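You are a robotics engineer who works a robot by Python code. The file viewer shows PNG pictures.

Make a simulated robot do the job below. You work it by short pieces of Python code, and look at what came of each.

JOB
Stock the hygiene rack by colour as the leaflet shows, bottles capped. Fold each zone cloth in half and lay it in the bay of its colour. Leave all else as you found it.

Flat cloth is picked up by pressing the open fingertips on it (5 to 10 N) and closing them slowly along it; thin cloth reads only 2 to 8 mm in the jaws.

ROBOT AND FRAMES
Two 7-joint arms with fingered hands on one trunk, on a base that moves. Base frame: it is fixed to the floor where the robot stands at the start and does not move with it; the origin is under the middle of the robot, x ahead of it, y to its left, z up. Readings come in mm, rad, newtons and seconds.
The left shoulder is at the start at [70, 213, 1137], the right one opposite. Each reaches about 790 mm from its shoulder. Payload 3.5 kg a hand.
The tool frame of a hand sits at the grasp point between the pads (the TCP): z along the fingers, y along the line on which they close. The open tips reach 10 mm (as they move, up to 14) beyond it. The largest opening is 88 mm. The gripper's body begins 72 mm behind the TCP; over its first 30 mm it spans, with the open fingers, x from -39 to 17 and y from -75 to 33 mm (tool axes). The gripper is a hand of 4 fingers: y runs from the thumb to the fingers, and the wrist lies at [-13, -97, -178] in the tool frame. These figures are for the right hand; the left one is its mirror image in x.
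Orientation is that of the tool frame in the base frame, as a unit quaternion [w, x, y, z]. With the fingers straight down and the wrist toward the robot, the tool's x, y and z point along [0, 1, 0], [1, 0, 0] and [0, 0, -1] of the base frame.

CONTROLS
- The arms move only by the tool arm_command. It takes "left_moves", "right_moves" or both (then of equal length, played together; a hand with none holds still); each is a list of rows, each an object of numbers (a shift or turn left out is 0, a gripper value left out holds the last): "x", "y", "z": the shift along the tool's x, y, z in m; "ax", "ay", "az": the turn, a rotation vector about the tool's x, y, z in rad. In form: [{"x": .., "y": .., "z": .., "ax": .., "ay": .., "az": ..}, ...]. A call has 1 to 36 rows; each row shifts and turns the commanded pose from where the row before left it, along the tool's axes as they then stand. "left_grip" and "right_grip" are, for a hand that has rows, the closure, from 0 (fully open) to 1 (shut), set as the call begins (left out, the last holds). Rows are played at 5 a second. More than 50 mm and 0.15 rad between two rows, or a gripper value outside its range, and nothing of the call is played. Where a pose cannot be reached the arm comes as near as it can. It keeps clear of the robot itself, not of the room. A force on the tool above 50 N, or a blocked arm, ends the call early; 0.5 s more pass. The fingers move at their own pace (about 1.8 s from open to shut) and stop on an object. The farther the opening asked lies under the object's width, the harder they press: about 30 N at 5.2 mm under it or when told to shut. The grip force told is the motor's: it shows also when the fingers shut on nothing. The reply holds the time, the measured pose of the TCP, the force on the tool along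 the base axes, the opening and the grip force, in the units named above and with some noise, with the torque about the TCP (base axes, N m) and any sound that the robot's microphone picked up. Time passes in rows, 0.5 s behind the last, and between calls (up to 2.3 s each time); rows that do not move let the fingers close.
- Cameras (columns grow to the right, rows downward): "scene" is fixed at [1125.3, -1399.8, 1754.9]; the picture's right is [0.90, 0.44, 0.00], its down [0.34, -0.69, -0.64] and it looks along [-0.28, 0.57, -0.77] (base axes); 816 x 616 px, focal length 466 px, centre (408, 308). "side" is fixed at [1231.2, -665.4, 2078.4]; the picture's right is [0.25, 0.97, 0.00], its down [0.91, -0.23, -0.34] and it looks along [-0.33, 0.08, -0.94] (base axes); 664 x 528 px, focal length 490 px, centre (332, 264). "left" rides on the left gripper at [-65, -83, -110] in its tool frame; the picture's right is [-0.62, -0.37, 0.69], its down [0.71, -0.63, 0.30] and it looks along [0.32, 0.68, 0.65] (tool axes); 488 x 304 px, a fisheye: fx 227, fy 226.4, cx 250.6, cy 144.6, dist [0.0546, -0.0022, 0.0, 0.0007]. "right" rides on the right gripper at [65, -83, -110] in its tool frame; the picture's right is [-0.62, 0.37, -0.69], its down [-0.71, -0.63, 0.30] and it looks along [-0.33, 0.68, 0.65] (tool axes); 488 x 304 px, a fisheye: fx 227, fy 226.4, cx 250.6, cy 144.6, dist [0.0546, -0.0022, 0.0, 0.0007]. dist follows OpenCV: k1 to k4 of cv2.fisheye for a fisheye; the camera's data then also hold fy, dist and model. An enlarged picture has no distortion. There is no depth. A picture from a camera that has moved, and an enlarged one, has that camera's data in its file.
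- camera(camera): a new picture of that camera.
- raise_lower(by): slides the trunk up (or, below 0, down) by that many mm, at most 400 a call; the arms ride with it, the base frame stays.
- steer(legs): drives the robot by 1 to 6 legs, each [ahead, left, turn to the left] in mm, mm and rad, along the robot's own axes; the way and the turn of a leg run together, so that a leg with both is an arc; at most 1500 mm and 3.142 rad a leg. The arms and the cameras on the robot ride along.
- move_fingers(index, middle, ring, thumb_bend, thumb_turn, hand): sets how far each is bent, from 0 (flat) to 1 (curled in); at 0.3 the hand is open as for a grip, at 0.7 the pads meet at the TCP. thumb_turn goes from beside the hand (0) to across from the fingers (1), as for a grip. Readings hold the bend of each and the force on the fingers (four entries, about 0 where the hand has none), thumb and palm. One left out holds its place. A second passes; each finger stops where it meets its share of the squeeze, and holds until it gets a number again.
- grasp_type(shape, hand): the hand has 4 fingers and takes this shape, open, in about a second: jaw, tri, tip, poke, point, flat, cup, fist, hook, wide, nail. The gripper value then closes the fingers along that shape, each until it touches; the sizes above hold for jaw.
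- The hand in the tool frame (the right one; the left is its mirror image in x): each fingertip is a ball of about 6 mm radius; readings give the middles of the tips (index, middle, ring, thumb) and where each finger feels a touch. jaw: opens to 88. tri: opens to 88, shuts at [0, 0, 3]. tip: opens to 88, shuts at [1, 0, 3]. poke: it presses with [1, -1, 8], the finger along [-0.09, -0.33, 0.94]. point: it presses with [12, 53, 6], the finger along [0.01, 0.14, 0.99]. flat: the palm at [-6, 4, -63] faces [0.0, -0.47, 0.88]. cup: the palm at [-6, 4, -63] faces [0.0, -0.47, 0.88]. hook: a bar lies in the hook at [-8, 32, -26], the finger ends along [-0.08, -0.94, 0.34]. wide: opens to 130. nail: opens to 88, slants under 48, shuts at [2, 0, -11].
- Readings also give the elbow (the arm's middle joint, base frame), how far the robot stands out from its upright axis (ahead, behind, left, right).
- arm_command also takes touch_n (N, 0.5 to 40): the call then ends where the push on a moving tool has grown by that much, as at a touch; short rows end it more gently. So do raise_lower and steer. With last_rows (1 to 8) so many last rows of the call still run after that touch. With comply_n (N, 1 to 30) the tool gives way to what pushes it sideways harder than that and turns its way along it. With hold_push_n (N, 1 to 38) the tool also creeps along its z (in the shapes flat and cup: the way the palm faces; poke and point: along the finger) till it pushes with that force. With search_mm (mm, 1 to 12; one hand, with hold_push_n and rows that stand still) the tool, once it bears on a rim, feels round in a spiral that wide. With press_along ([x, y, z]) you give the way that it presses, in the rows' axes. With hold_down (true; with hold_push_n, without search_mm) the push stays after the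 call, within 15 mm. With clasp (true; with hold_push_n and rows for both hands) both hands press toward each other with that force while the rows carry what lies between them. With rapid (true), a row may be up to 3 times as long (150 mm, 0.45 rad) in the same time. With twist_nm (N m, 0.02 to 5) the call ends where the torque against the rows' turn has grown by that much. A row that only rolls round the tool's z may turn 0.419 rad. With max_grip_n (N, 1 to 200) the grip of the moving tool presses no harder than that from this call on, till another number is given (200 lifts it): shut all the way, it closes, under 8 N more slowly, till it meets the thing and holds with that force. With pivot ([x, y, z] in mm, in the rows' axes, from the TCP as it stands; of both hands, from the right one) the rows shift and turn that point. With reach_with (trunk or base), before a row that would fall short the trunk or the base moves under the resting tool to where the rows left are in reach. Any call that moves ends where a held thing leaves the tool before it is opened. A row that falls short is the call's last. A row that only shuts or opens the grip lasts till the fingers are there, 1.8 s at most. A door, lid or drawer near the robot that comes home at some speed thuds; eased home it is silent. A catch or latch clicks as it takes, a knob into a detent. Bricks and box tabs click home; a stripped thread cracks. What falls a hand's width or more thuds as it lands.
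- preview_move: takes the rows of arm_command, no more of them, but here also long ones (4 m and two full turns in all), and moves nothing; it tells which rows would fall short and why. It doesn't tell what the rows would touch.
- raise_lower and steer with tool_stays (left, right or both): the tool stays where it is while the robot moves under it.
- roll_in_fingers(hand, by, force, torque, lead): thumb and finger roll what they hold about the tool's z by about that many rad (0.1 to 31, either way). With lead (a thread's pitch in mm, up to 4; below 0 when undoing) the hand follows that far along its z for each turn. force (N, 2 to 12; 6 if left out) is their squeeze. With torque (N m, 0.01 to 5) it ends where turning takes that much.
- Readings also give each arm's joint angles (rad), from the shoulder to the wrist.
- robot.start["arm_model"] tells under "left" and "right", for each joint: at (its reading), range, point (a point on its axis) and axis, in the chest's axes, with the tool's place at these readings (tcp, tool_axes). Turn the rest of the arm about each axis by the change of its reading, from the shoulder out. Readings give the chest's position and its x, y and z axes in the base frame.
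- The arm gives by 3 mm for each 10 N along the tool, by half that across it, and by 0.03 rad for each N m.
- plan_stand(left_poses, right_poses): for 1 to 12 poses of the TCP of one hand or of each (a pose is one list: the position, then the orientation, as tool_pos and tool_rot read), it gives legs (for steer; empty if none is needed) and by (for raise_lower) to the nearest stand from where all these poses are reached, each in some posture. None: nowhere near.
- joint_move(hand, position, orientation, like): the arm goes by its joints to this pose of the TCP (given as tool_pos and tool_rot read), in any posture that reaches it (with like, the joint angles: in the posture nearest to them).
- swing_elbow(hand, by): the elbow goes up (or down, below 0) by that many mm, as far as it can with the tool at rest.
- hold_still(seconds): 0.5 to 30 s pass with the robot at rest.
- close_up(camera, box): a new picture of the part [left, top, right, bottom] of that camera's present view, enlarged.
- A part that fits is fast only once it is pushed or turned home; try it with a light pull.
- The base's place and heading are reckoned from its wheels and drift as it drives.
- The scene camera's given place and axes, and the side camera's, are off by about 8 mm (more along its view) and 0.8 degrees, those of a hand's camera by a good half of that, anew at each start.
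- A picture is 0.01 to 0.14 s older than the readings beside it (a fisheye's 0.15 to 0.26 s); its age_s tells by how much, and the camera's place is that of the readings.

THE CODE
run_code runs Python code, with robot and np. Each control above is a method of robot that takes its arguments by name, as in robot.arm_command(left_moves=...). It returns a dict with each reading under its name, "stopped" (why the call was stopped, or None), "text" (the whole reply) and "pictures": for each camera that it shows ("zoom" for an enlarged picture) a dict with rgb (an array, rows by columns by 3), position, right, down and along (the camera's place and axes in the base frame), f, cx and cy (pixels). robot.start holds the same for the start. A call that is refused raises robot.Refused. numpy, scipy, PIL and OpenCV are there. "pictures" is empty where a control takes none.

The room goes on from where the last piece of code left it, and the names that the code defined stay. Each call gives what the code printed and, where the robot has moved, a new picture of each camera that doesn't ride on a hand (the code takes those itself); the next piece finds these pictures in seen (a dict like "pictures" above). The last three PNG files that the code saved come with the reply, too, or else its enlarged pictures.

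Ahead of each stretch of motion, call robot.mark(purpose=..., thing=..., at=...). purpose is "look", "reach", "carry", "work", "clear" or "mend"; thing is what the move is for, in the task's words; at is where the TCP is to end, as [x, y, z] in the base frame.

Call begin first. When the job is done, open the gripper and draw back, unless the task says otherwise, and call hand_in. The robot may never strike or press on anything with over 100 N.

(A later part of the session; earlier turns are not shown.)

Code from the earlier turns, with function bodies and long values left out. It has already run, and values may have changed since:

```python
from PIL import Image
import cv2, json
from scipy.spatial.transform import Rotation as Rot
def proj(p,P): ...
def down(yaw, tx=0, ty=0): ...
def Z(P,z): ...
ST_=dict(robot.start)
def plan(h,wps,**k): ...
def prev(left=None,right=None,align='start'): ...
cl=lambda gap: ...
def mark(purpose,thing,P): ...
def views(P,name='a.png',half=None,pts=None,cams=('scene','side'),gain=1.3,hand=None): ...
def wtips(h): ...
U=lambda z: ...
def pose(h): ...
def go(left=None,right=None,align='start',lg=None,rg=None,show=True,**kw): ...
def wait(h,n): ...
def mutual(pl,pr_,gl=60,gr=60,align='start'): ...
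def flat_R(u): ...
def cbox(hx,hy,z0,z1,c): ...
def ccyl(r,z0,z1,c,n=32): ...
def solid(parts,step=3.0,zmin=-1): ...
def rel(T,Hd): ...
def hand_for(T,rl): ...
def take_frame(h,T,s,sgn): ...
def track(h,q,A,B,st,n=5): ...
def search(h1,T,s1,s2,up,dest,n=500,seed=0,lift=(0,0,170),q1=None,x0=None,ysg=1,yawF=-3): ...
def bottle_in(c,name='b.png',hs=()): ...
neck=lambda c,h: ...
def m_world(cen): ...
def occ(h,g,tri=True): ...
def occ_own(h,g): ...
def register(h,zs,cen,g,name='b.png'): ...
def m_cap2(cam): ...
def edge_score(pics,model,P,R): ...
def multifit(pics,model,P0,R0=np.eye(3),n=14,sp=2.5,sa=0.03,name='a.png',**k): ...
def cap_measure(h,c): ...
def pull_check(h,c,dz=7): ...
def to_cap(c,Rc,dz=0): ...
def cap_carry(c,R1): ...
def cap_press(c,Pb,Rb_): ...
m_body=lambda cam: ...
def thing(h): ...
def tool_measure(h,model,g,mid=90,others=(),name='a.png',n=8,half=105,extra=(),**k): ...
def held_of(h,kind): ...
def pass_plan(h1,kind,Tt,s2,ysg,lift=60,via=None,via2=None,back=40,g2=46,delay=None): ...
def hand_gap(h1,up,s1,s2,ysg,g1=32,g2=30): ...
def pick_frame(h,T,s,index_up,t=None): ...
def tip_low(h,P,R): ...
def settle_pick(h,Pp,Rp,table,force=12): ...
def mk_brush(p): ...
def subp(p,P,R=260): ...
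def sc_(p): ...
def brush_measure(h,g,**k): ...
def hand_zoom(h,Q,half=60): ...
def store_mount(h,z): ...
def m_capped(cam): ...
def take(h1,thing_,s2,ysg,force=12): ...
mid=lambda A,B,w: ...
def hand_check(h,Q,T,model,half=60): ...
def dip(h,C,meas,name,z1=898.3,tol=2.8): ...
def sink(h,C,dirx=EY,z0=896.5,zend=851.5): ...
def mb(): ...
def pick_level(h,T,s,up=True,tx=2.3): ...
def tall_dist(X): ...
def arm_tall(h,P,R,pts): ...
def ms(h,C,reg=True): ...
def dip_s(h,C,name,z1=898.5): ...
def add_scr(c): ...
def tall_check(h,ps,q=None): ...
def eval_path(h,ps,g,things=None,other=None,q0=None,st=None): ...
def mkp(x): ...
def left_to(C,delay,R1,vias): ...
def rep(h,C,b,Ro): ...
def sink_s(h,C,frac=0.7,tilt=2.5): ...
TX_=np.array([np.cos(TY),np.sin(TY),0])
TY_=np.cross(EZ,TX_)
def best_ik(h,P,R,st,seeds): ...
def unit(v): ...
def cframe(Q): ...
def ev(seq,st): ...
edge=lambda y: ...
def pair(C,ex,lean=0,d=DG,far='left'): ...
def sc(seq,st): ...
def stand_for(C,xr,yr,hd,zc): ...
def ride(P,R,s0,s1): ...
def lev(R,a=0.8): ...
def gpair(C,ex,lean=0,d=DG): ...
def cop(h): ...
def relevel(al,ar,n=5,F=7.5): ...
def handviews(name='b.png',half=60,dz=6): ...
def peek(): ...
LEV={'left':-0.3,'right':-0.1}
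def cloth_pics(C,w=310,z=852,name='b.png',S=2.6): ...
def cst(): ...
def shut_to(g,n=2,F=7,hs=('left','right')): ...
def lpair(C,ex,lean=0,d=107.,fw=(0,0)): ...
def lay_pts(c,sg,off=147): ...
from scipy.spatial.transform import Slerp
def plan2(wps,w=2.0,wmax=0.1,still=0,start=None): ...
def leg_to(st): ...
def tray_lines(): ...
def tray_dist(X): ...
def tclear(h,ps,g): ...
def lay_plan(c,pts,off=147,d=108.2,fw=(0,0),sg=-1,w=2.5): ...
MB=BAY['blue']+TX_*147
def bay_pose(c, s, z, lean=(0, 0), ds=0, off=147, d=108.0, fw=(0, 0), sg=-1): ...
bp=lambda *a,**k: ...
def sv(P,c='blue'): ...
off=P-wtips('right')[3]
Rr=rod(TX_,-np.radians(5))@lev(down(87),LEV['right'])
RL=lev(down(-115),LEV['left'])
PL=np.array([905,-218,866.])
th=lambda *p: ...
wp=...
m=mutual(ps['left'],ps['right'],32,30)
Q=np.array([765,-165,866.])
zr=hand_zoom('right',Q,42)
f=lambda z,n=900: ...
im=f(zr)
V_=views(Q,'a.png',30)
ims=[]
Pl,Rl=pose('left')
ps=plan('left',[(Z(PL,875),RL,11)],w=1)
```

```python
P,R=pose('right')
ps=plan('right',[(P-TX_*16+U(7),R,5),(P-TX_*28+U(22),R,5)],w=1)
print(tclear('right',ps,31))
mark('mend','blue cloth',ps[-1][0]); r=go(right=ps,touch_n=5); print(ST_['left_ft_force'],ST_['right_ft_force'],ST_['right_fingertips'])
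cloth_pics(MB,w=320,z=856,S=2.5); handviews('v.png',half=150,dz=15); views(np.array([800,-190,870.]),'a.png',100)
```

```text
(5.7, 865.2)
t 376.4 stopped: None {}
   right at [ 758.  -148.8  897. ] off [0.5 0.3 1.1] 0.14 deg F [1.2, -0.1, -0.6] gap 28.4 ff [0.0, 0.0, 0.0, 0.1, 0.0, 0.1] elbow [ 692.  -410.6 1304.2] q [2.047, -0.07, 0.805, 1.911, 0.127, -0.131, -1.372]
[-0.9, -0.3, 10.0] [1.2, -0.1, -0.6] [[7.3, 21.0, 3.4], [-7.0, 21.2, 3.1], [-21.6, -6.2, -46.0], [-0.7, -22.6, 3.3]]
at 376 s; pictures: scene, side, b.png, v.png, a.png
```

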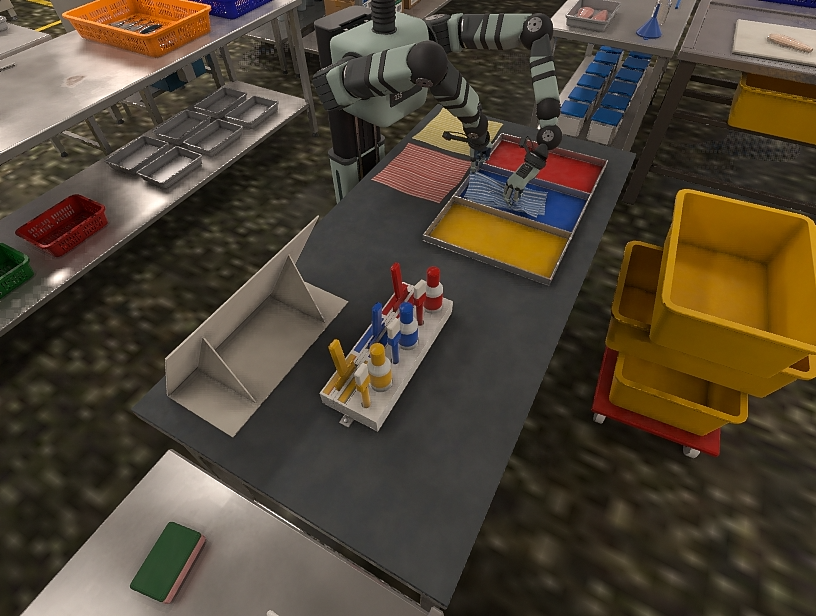

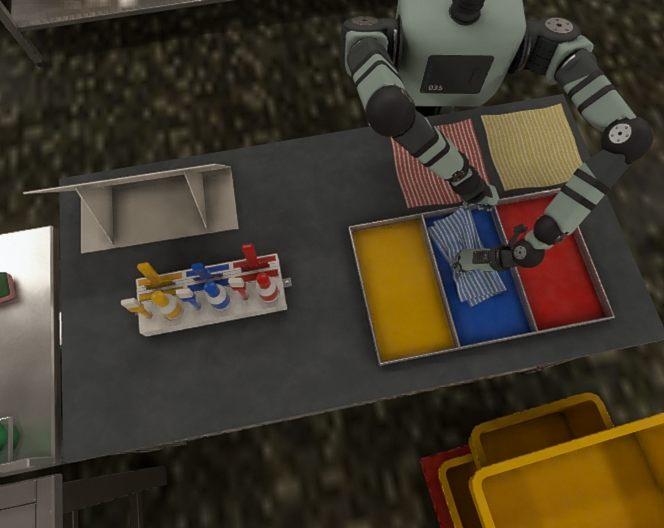

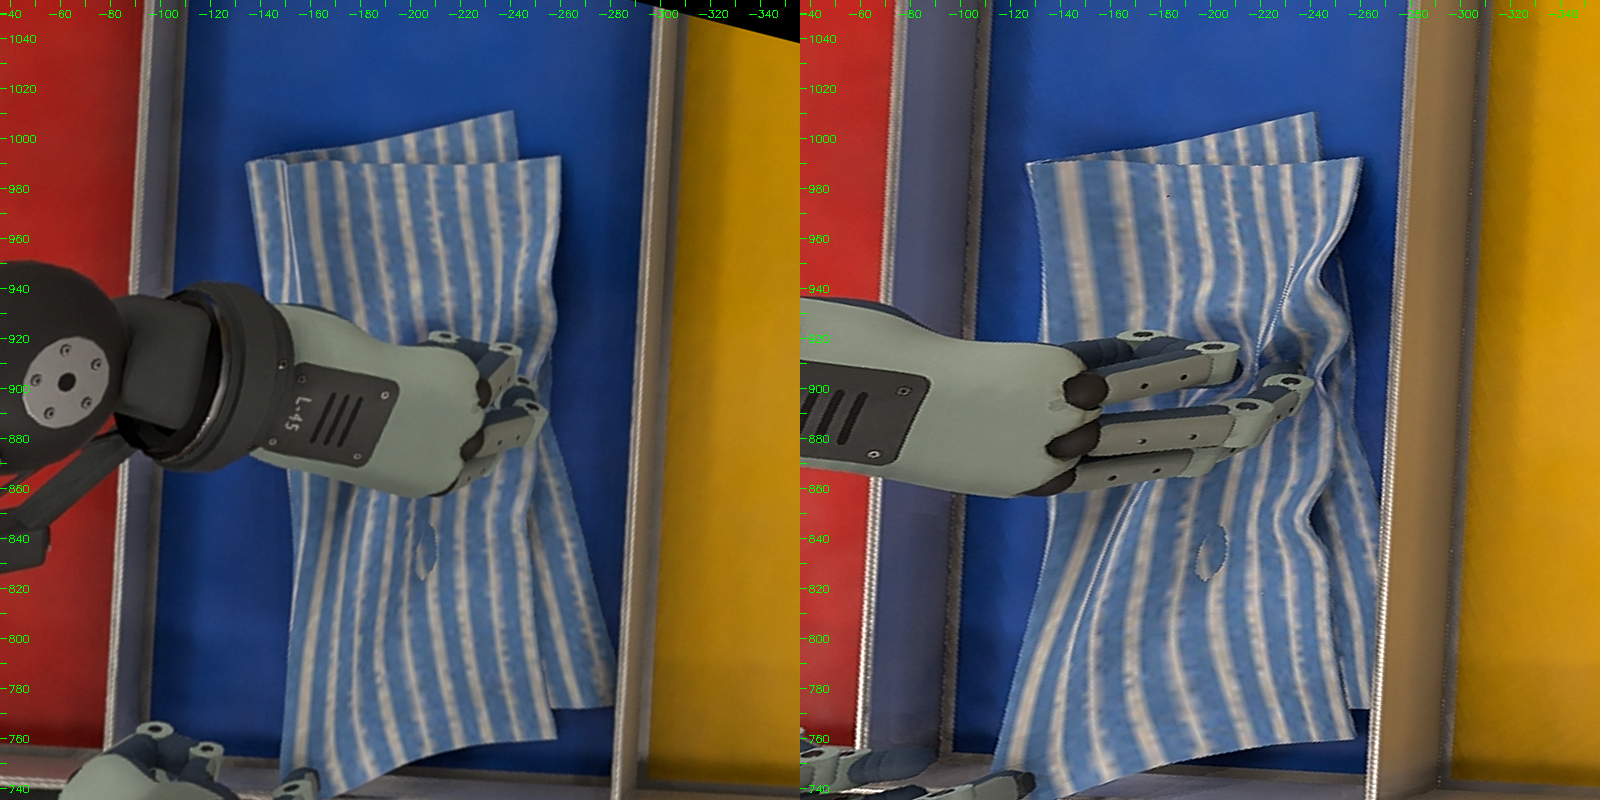

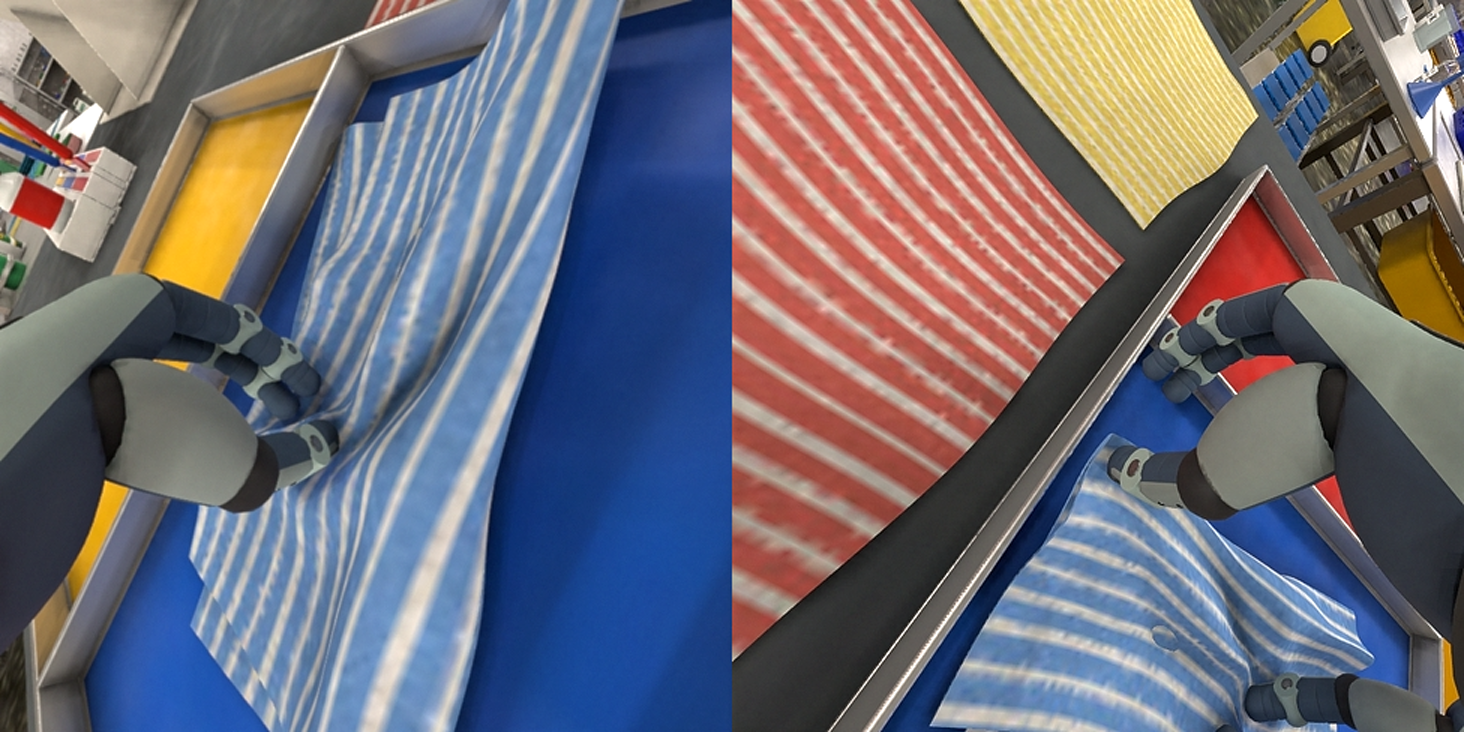

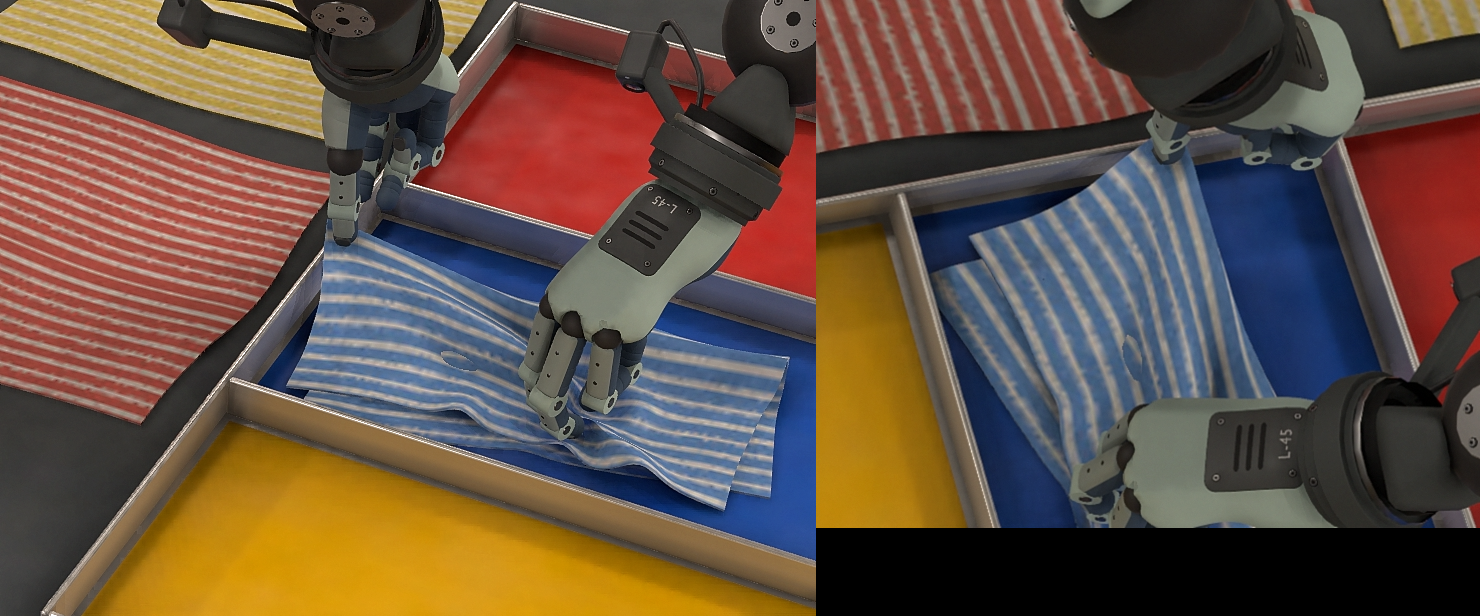

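```python
P,R=pose('right')
ps=plan('right',[(P-TX_*20+U(14),R,3)],w=1)
r=go(right=ps,touch_n=5); print(ST_['left_ft_force'],ST_['right_ft_force'],ST_['right_fingertips'],ST_['left_finger_gap'])
cloth_pics(MB,w=320,z=856,S=2.5); handviews('v.png',half=150,dz=15); views(np.array([800,-190,870.]),'a.png',100)
```

```text
t 378.9 stopped: None {}
   right at [ 739.1 -148.2  910.7] off [ 2.9 -1.4 -0.7] 0.25 deg F [5.4, -1.1, -1.1] gap 28.2 ff [0.0, 0.1, 0.1, 0.0, 0.0, 0.0] elbow [ 684.7 -414.5 1317.9] q [2.093, -0.056, 0.827, 1.993, 0.136, -0.094, -1.339]
[-4.4, 1.2, 11.9] [5.4, -1.1, -1.1] [[7.3, 21.0, 3.4], [-7.0, 21.2, 3.1], [-21.6, -6.2, -46.0], [-0.7, -22.6, 3.3]] 16.6
at 379 s; pictures: scene, side, b.png, v.png, a.png
```

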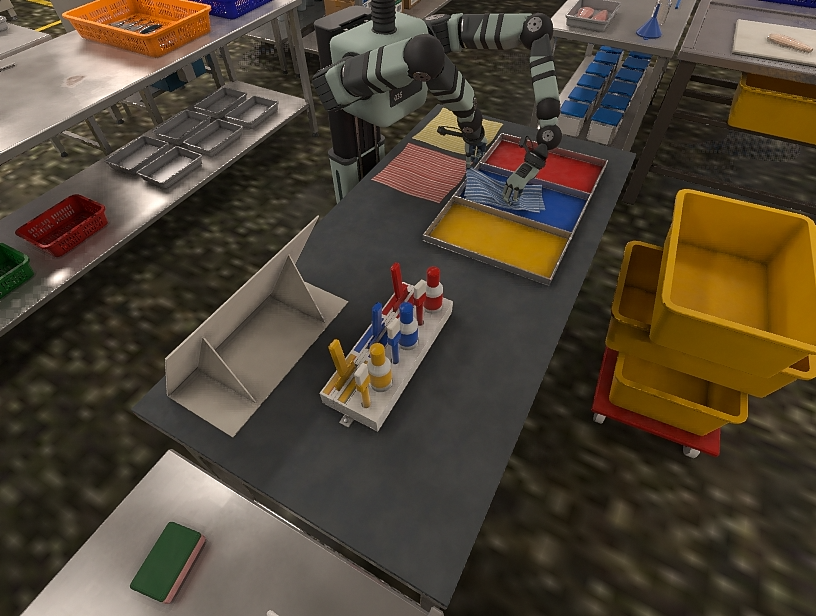

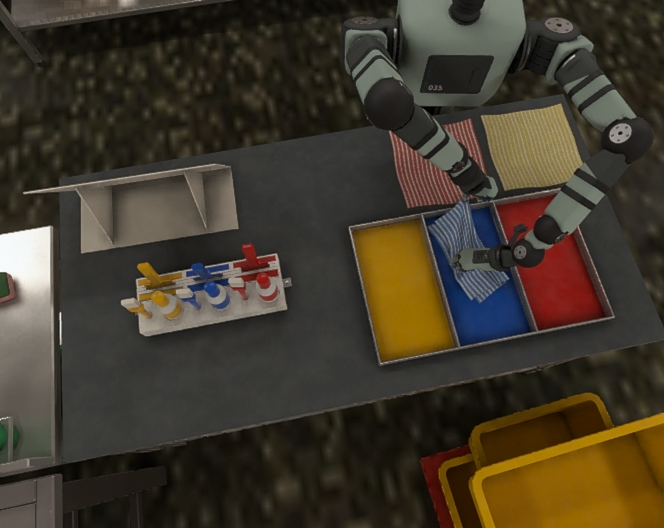

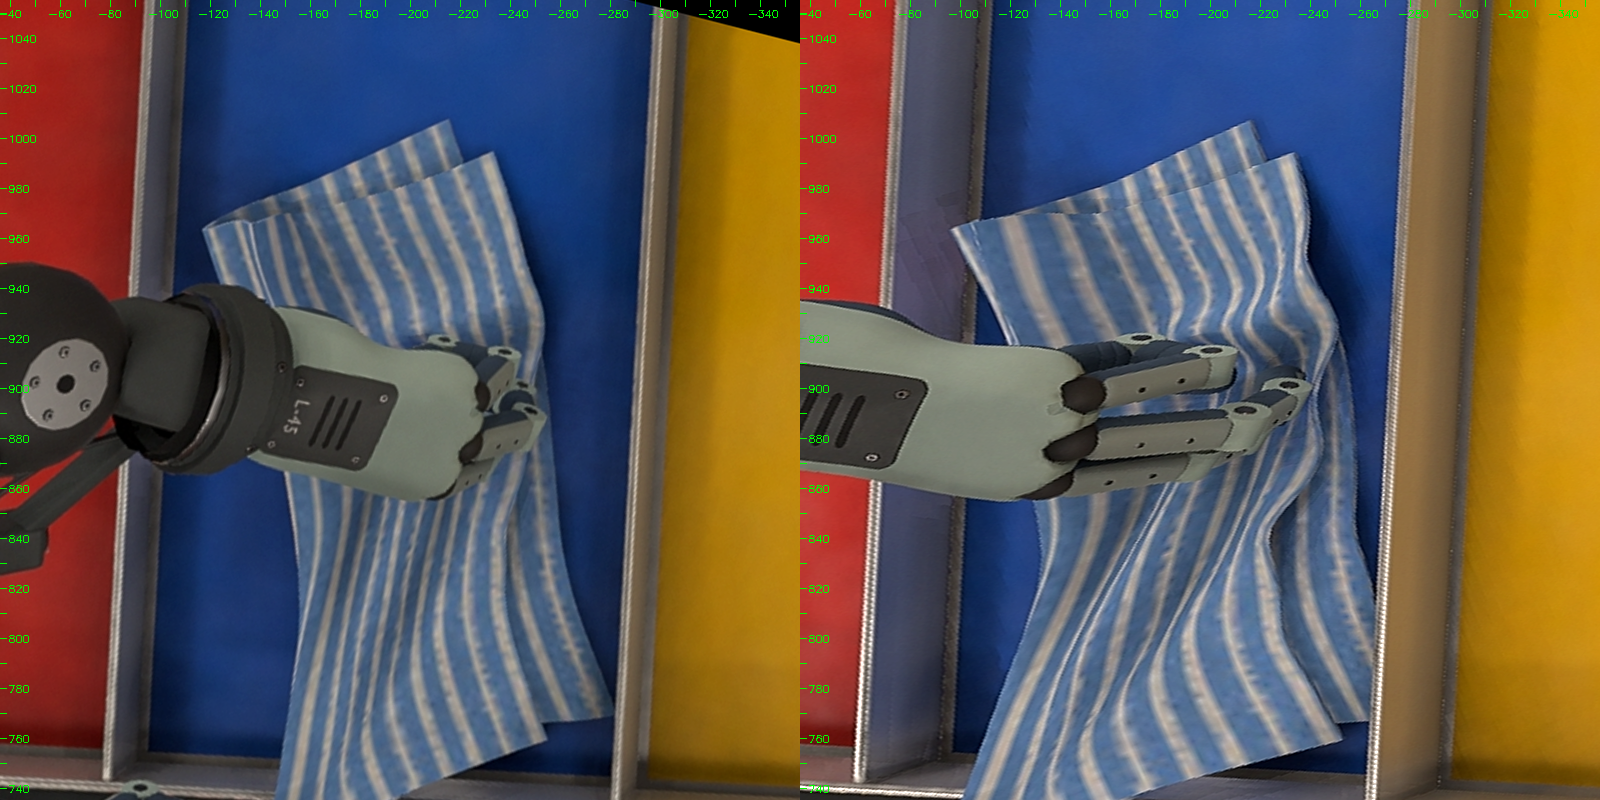

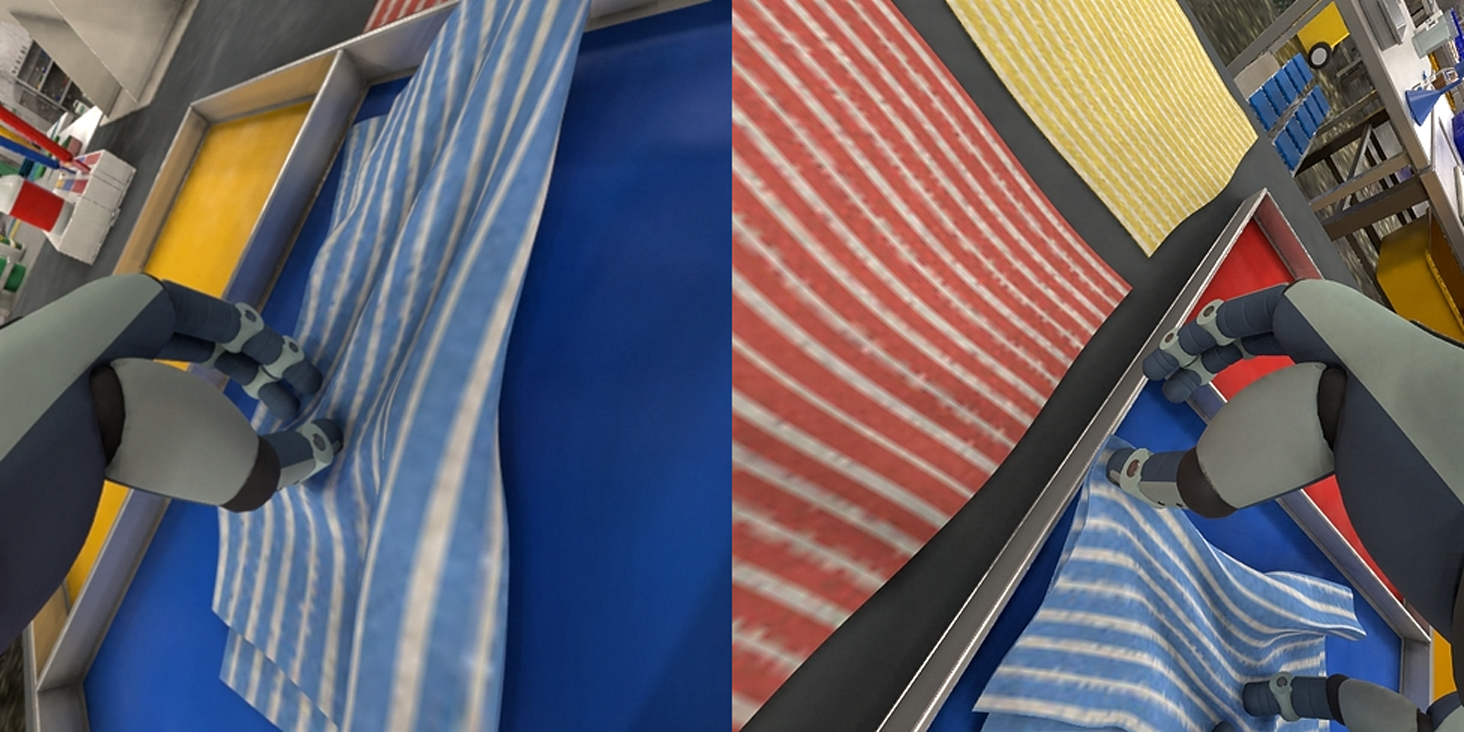

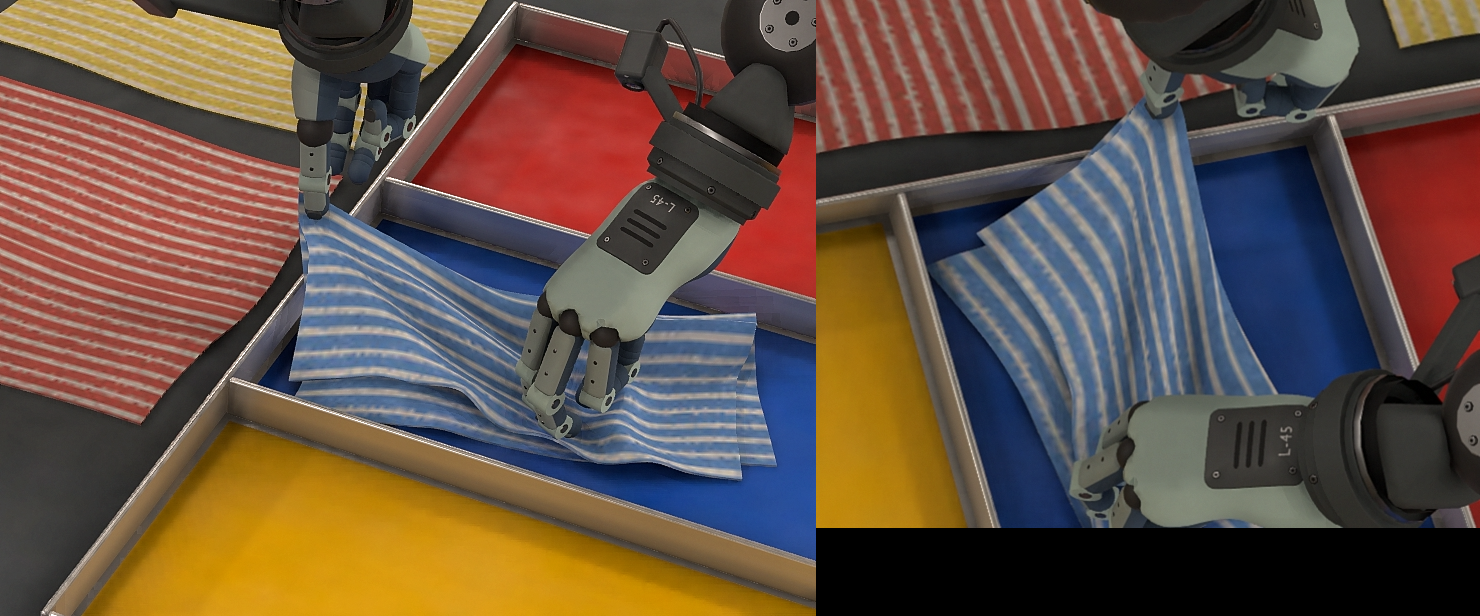

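```python
Tt=wtips('right')[3]; print(Tt,wtips('right'))
zr=hand_zoom('right',Tt-U(4),24); zl=hand_zoom('left',Tt-U(10),40)
f=lambda z:cv2.resize(np.clip(z['rgb']*1.5,0,255).astype(np.uint8),(700,700),interpolation=cv2.INTER_CUBIC)
Image.fromarray(np.hstack([f(zr),f(zl)])).save('v.png')
V_=views(Tt,'a.png',30); ims=[]
for c in V_:
    u,v=proj(V_[c],Tt).astype(int); ims.append(cv2.resize(np.clip(V_[c]['rgb'][v-70:v+70,u-70:u+70]*1.5,0,255).astype(np.uint8),(700,700),interpolation=cv2.INTER_CUBIC))
Image.fromarray(np.hstack(ims)).save('a.png'); print(ST_['right_ft_torque'],ST_['right_ft_force'],ST_['right_grip_force'],ST_['right_bend'])
```

```text
[ 738.6 -171.   909.5] [[ 732.8 -127.3  905.5]
 [ 747.1 -127.8  905.8]
 [ 760.5 -151.4  957.1]
 [ 738.6 -171.   909.5]]
[0.05, -0.02, 0.08] [5.4, -1.1, -1.1] 0.1 [0.56, 0.56, 0.95, 0.57, 1.0]
at 379 s; pictures: v.png, a.png
```

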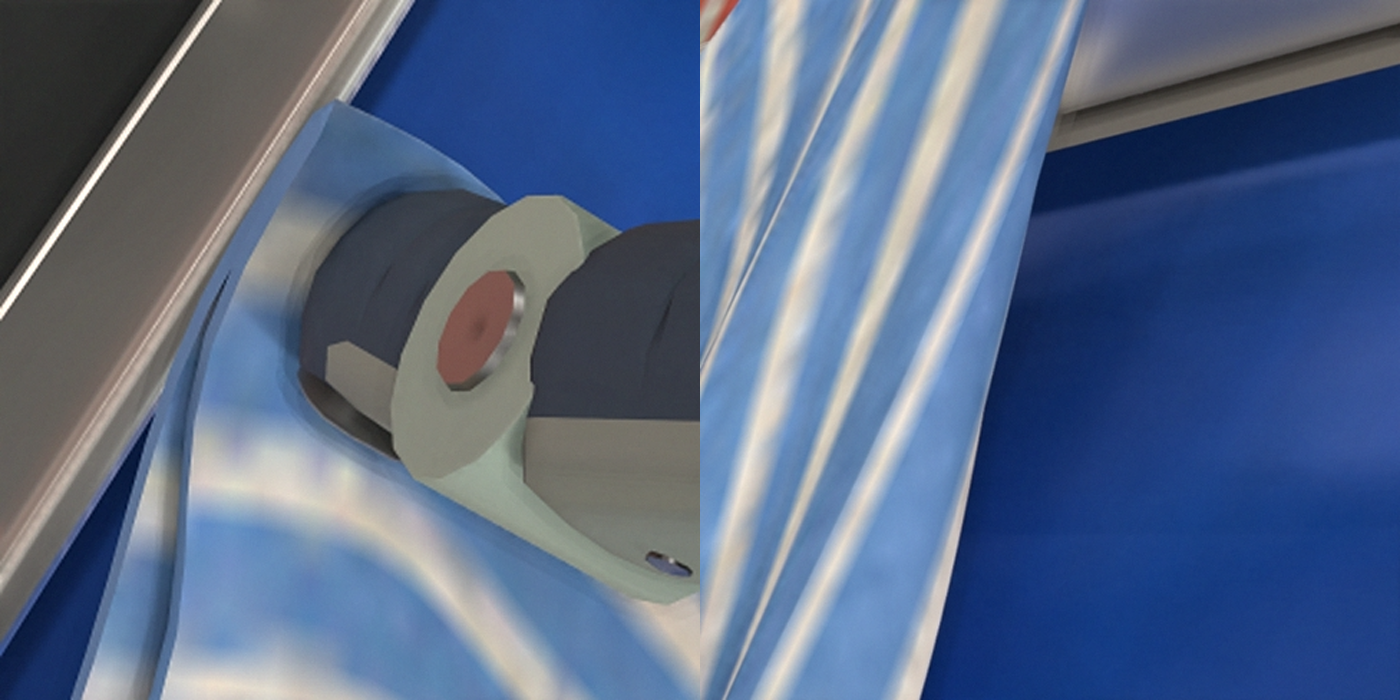

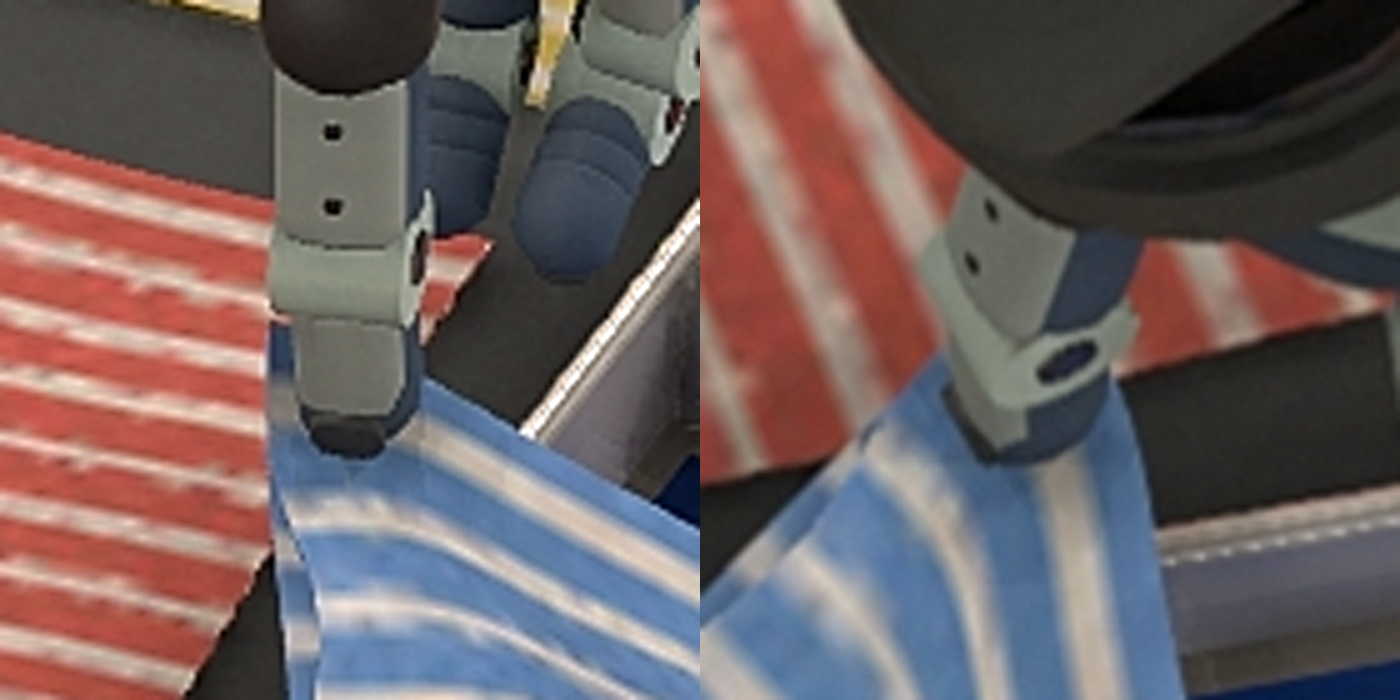

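```python
P,R=pose('right'); Tt=wtips('right')[3]; tl0=np.array([-0.3,-22.6,3.0]); tl1=np.array([0,-39.8,2.7])
R1=down(2)
sl=Slerp([0,1],Rot.from_matrix([R,R1])); n=13; ps=[]
for k in range(1,n+1):
    t=k/n; t=t*t*(3-2*t)*0.4+t*0.6; Rk=sl(t).as_matrix(); tl=tl0+(tl1-tl0)*min(1,k/3); ps.append((Tt+TX_*4*min(1,k/3)*(1-t)-Rk@tl,Rk))
print(tclear('right',ps,66)); m=mutual([pose('left')],ps,17,66); print(eval_path('right',ps,66)); r=prev(right=ps)
```

```text
(21.9, 897.9)
hand to hand (41, 9)
{'e': np.float64(0.04277763583756147), 'q2': np.float64(-0.35508159417686075), 'q4': np.float64(2.1035410457623684), 'stand': np.float64(451.3037698785757), 'tall': np.float64(413.31939478037134), 'thing': 1000000000.0, 'lim': np.float64(0.04634840582313926), 'dq': np.float64(4.033169889859421), 'q': array([ 2.2, -0.4,  1. ,  2.1,  1. ,  0.4,  0.5])}
preview: every row is in reach
right
at 379 s; pictures: scene, side
```

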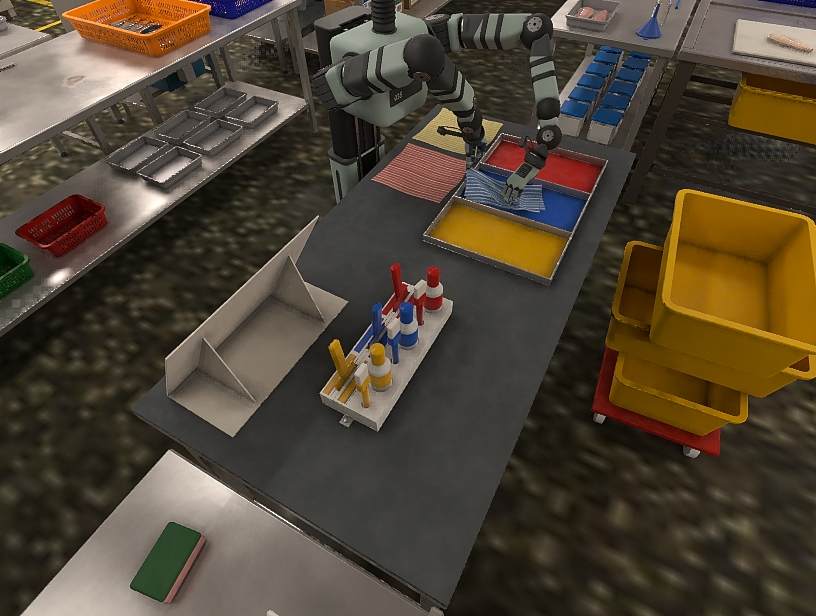

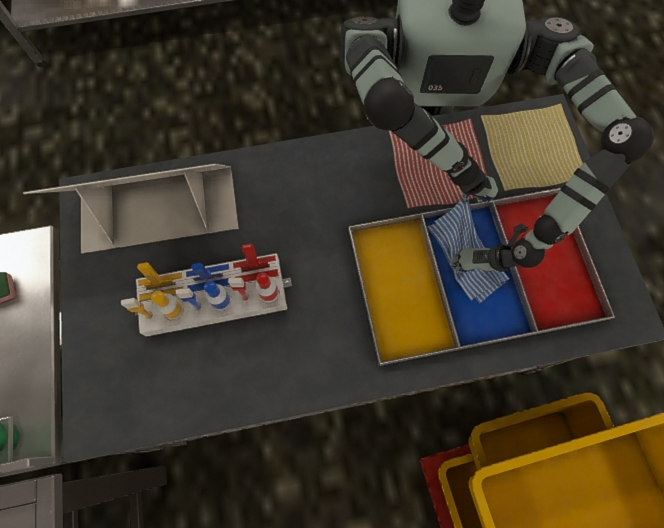

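```python
mark('mend','blue cloth',ps[-1][0]); r=go(right=ps[:4],rg=cl(66)); print(ST_['left_ft_force'],ST_['right_ft_force'],wtips('right')[3])
if ST_['right_ft_force'][0]>2:
    r=go(right=ps[4:]+ps[-1:]); print(ST_['left_ft_force'],ST_['right_ft_force'],wtips('right')[3],ST_['right_fingertips'])
cloth_pics(MB,w=320,z=856,S=2.5); handviews('v.png',half=150,dz=15); views(np.array([800,-190,870.]),'a.png',100)
```

```text
t 380.8 stopped: None {}
   right at [ 759.5 -135.5  909.8] off [ 1.  -0.2  0.7] 0.53 deg F [-0.4, -0.5, 0.6] gap 65.9 ff [0.0, 0.0, 0.1, 0.1, 0.0, 0.0] elbow [ 692.9 -406.4 1311.9] q [2.068, -0.08, 0.888, 2.025, 0.262, 0.18, -0.958]
[-1.6, 0.3, 10.4] [-0.4, -0.5, 0.6] [ 741.3 -171.4  909.7]
at 381 s; pictures: scene, side, b.png, v.png, a.png
```

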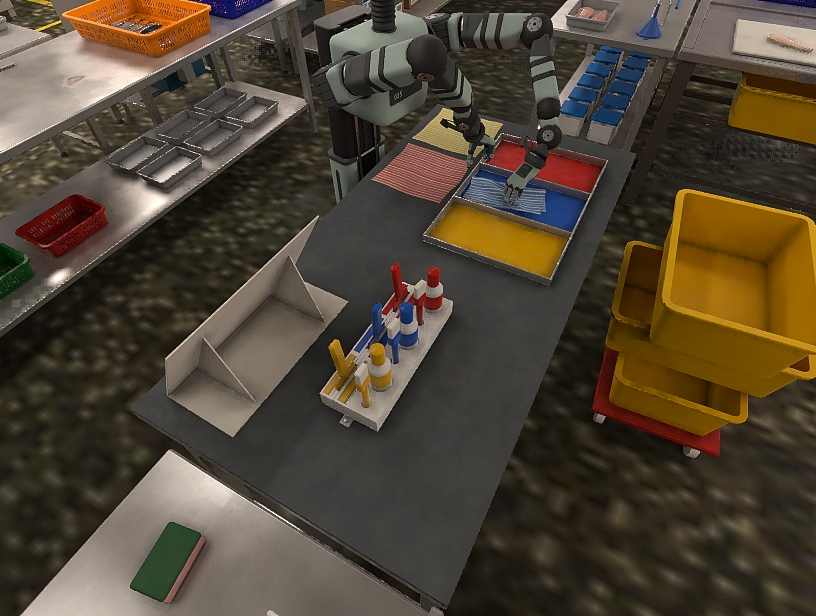

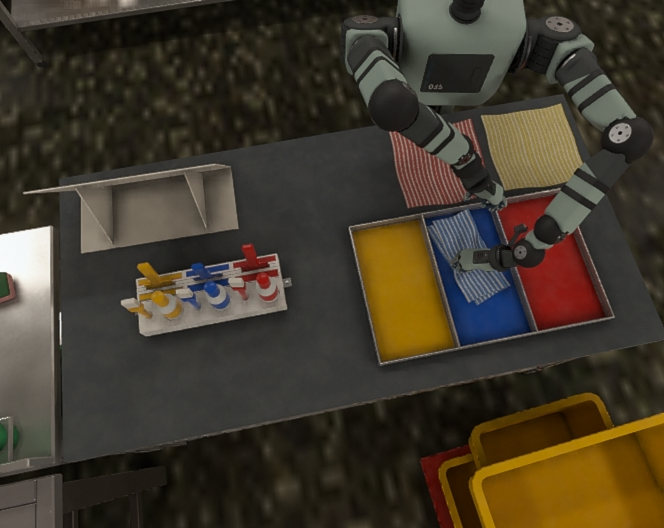

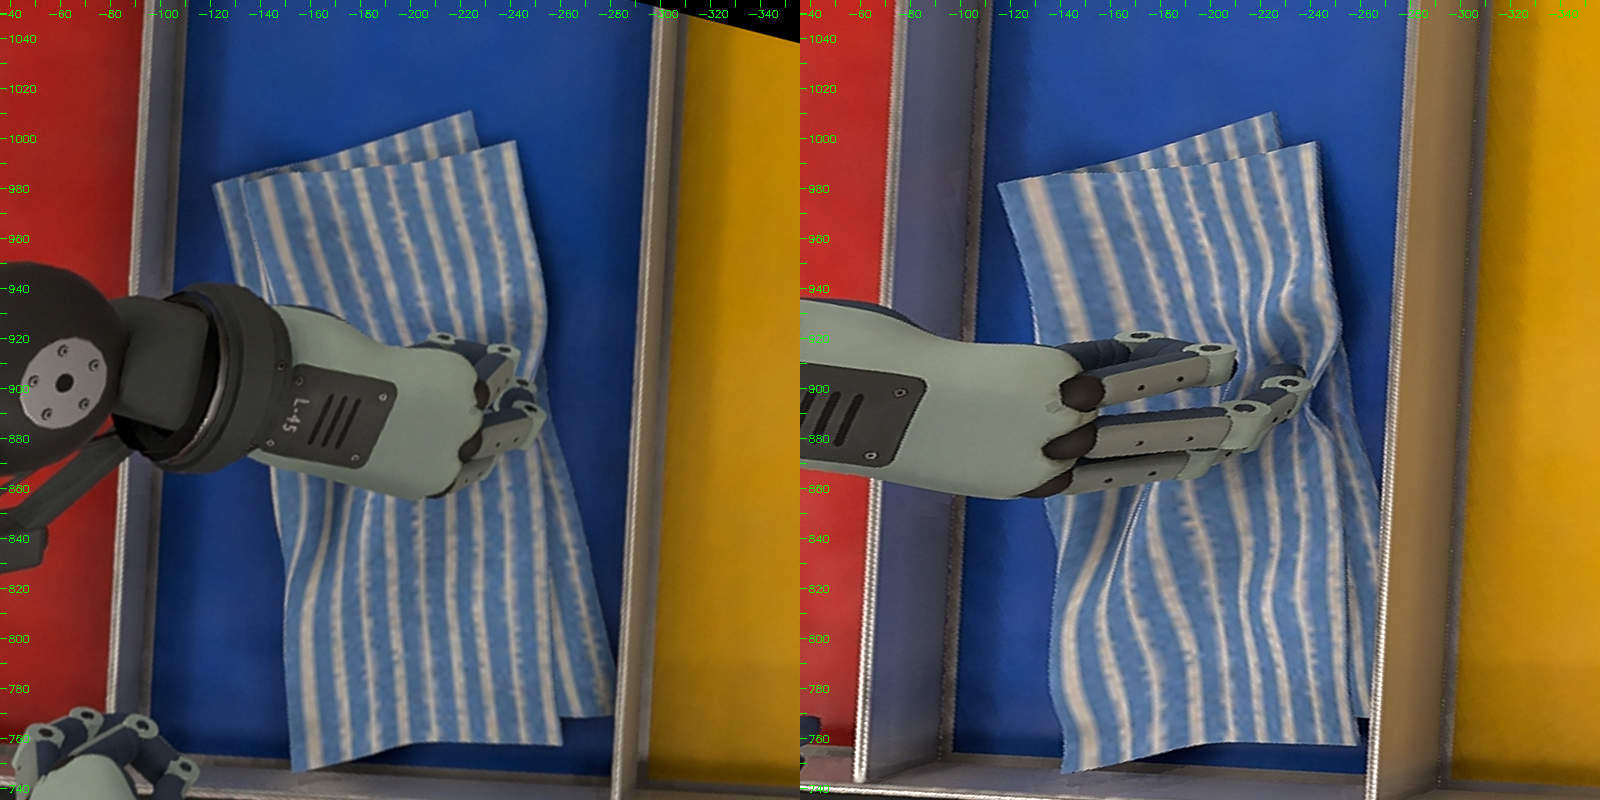

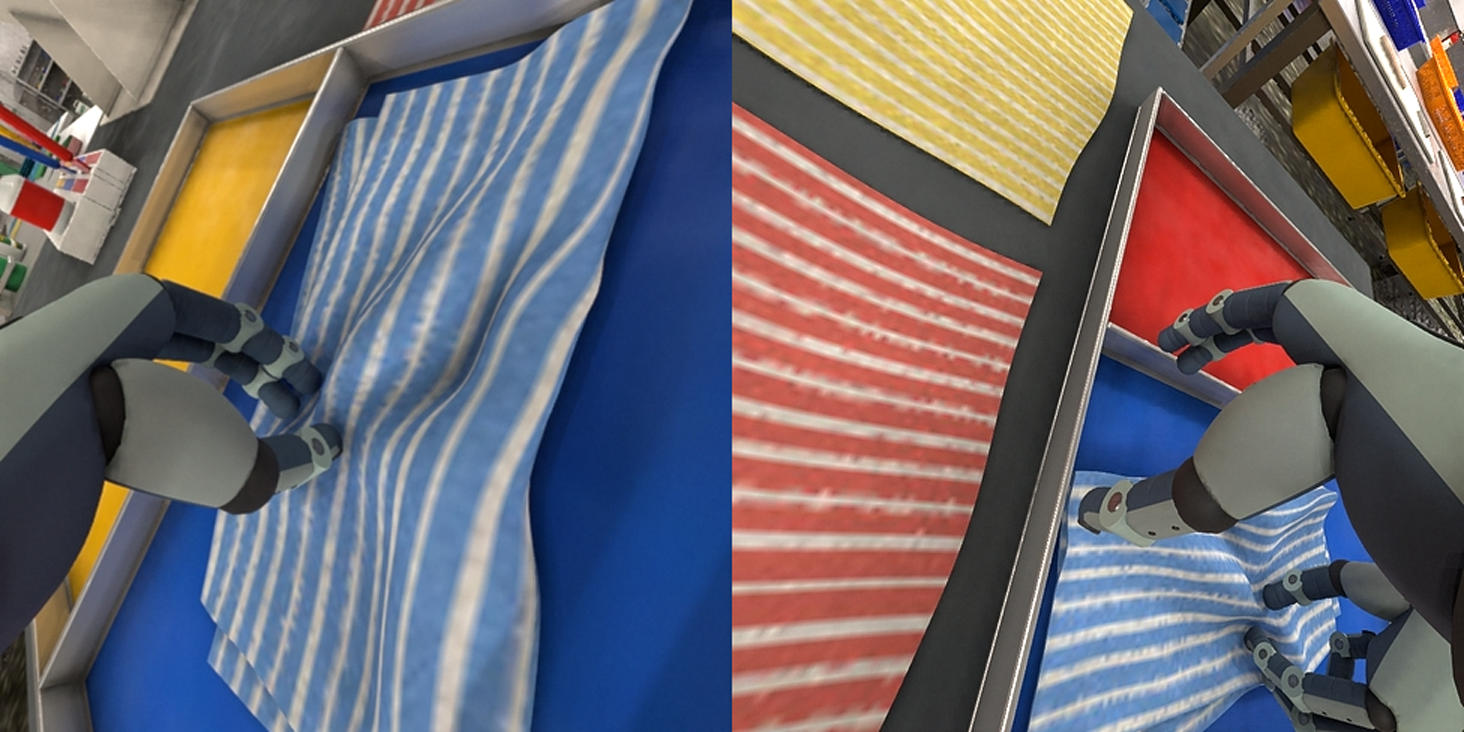

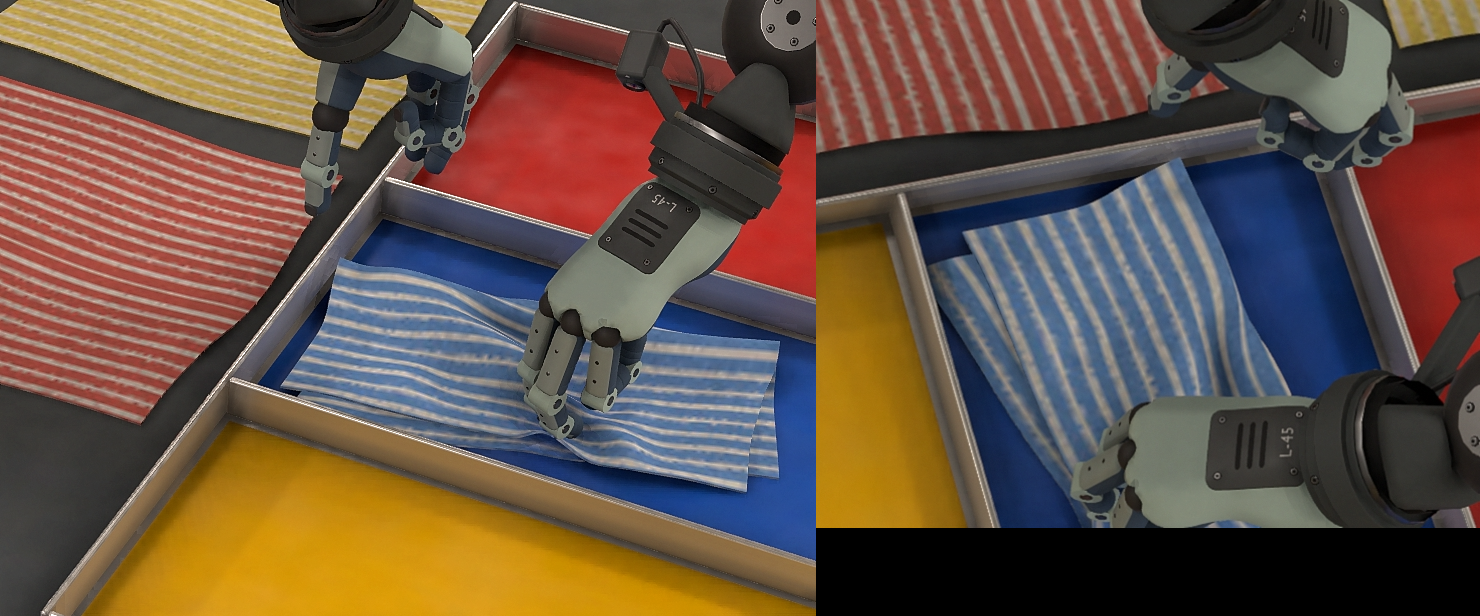

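```python
Pl,Rl=pose('left')
ps=plan('left',[(Pl+U(16),Rl,10),(Pl+U(60)+TX_*20+TY_*15,mid(Rl,lev(down(-93),LEV['left']),0.5),16)],w=1); ps+=ps[-1:]
print(tclear('left',ps,66)); mark('clear','blue cloth',ps[-1][0]); r=go(left=ps,lg=cl(66))
cloth_pics(MB,w=320,z=856,S=2.5); handviews('v.png',half=150,dz=50); views(Z(MB,870),'a.png',140)
```

```text
(24.9, 859.9)
t 382.4 stopped: None {}
   left at [ 925.9 -205.7  920.2] off [ 1.2  0.  -3.9] 0.50 deg F [0.0, -0.2, 0.7] gap 67.1 ff [0.0, 0.1, 0.0, 0.0, 0.0, 0.0] elbow [ 816.8   77.4 1270.9] q [1.955, 0.489, 0.728, 1.58, 0.237, -0.55, -1.759]
at 382 s; pictures: scene, side, b.png, v.png, a.png
```

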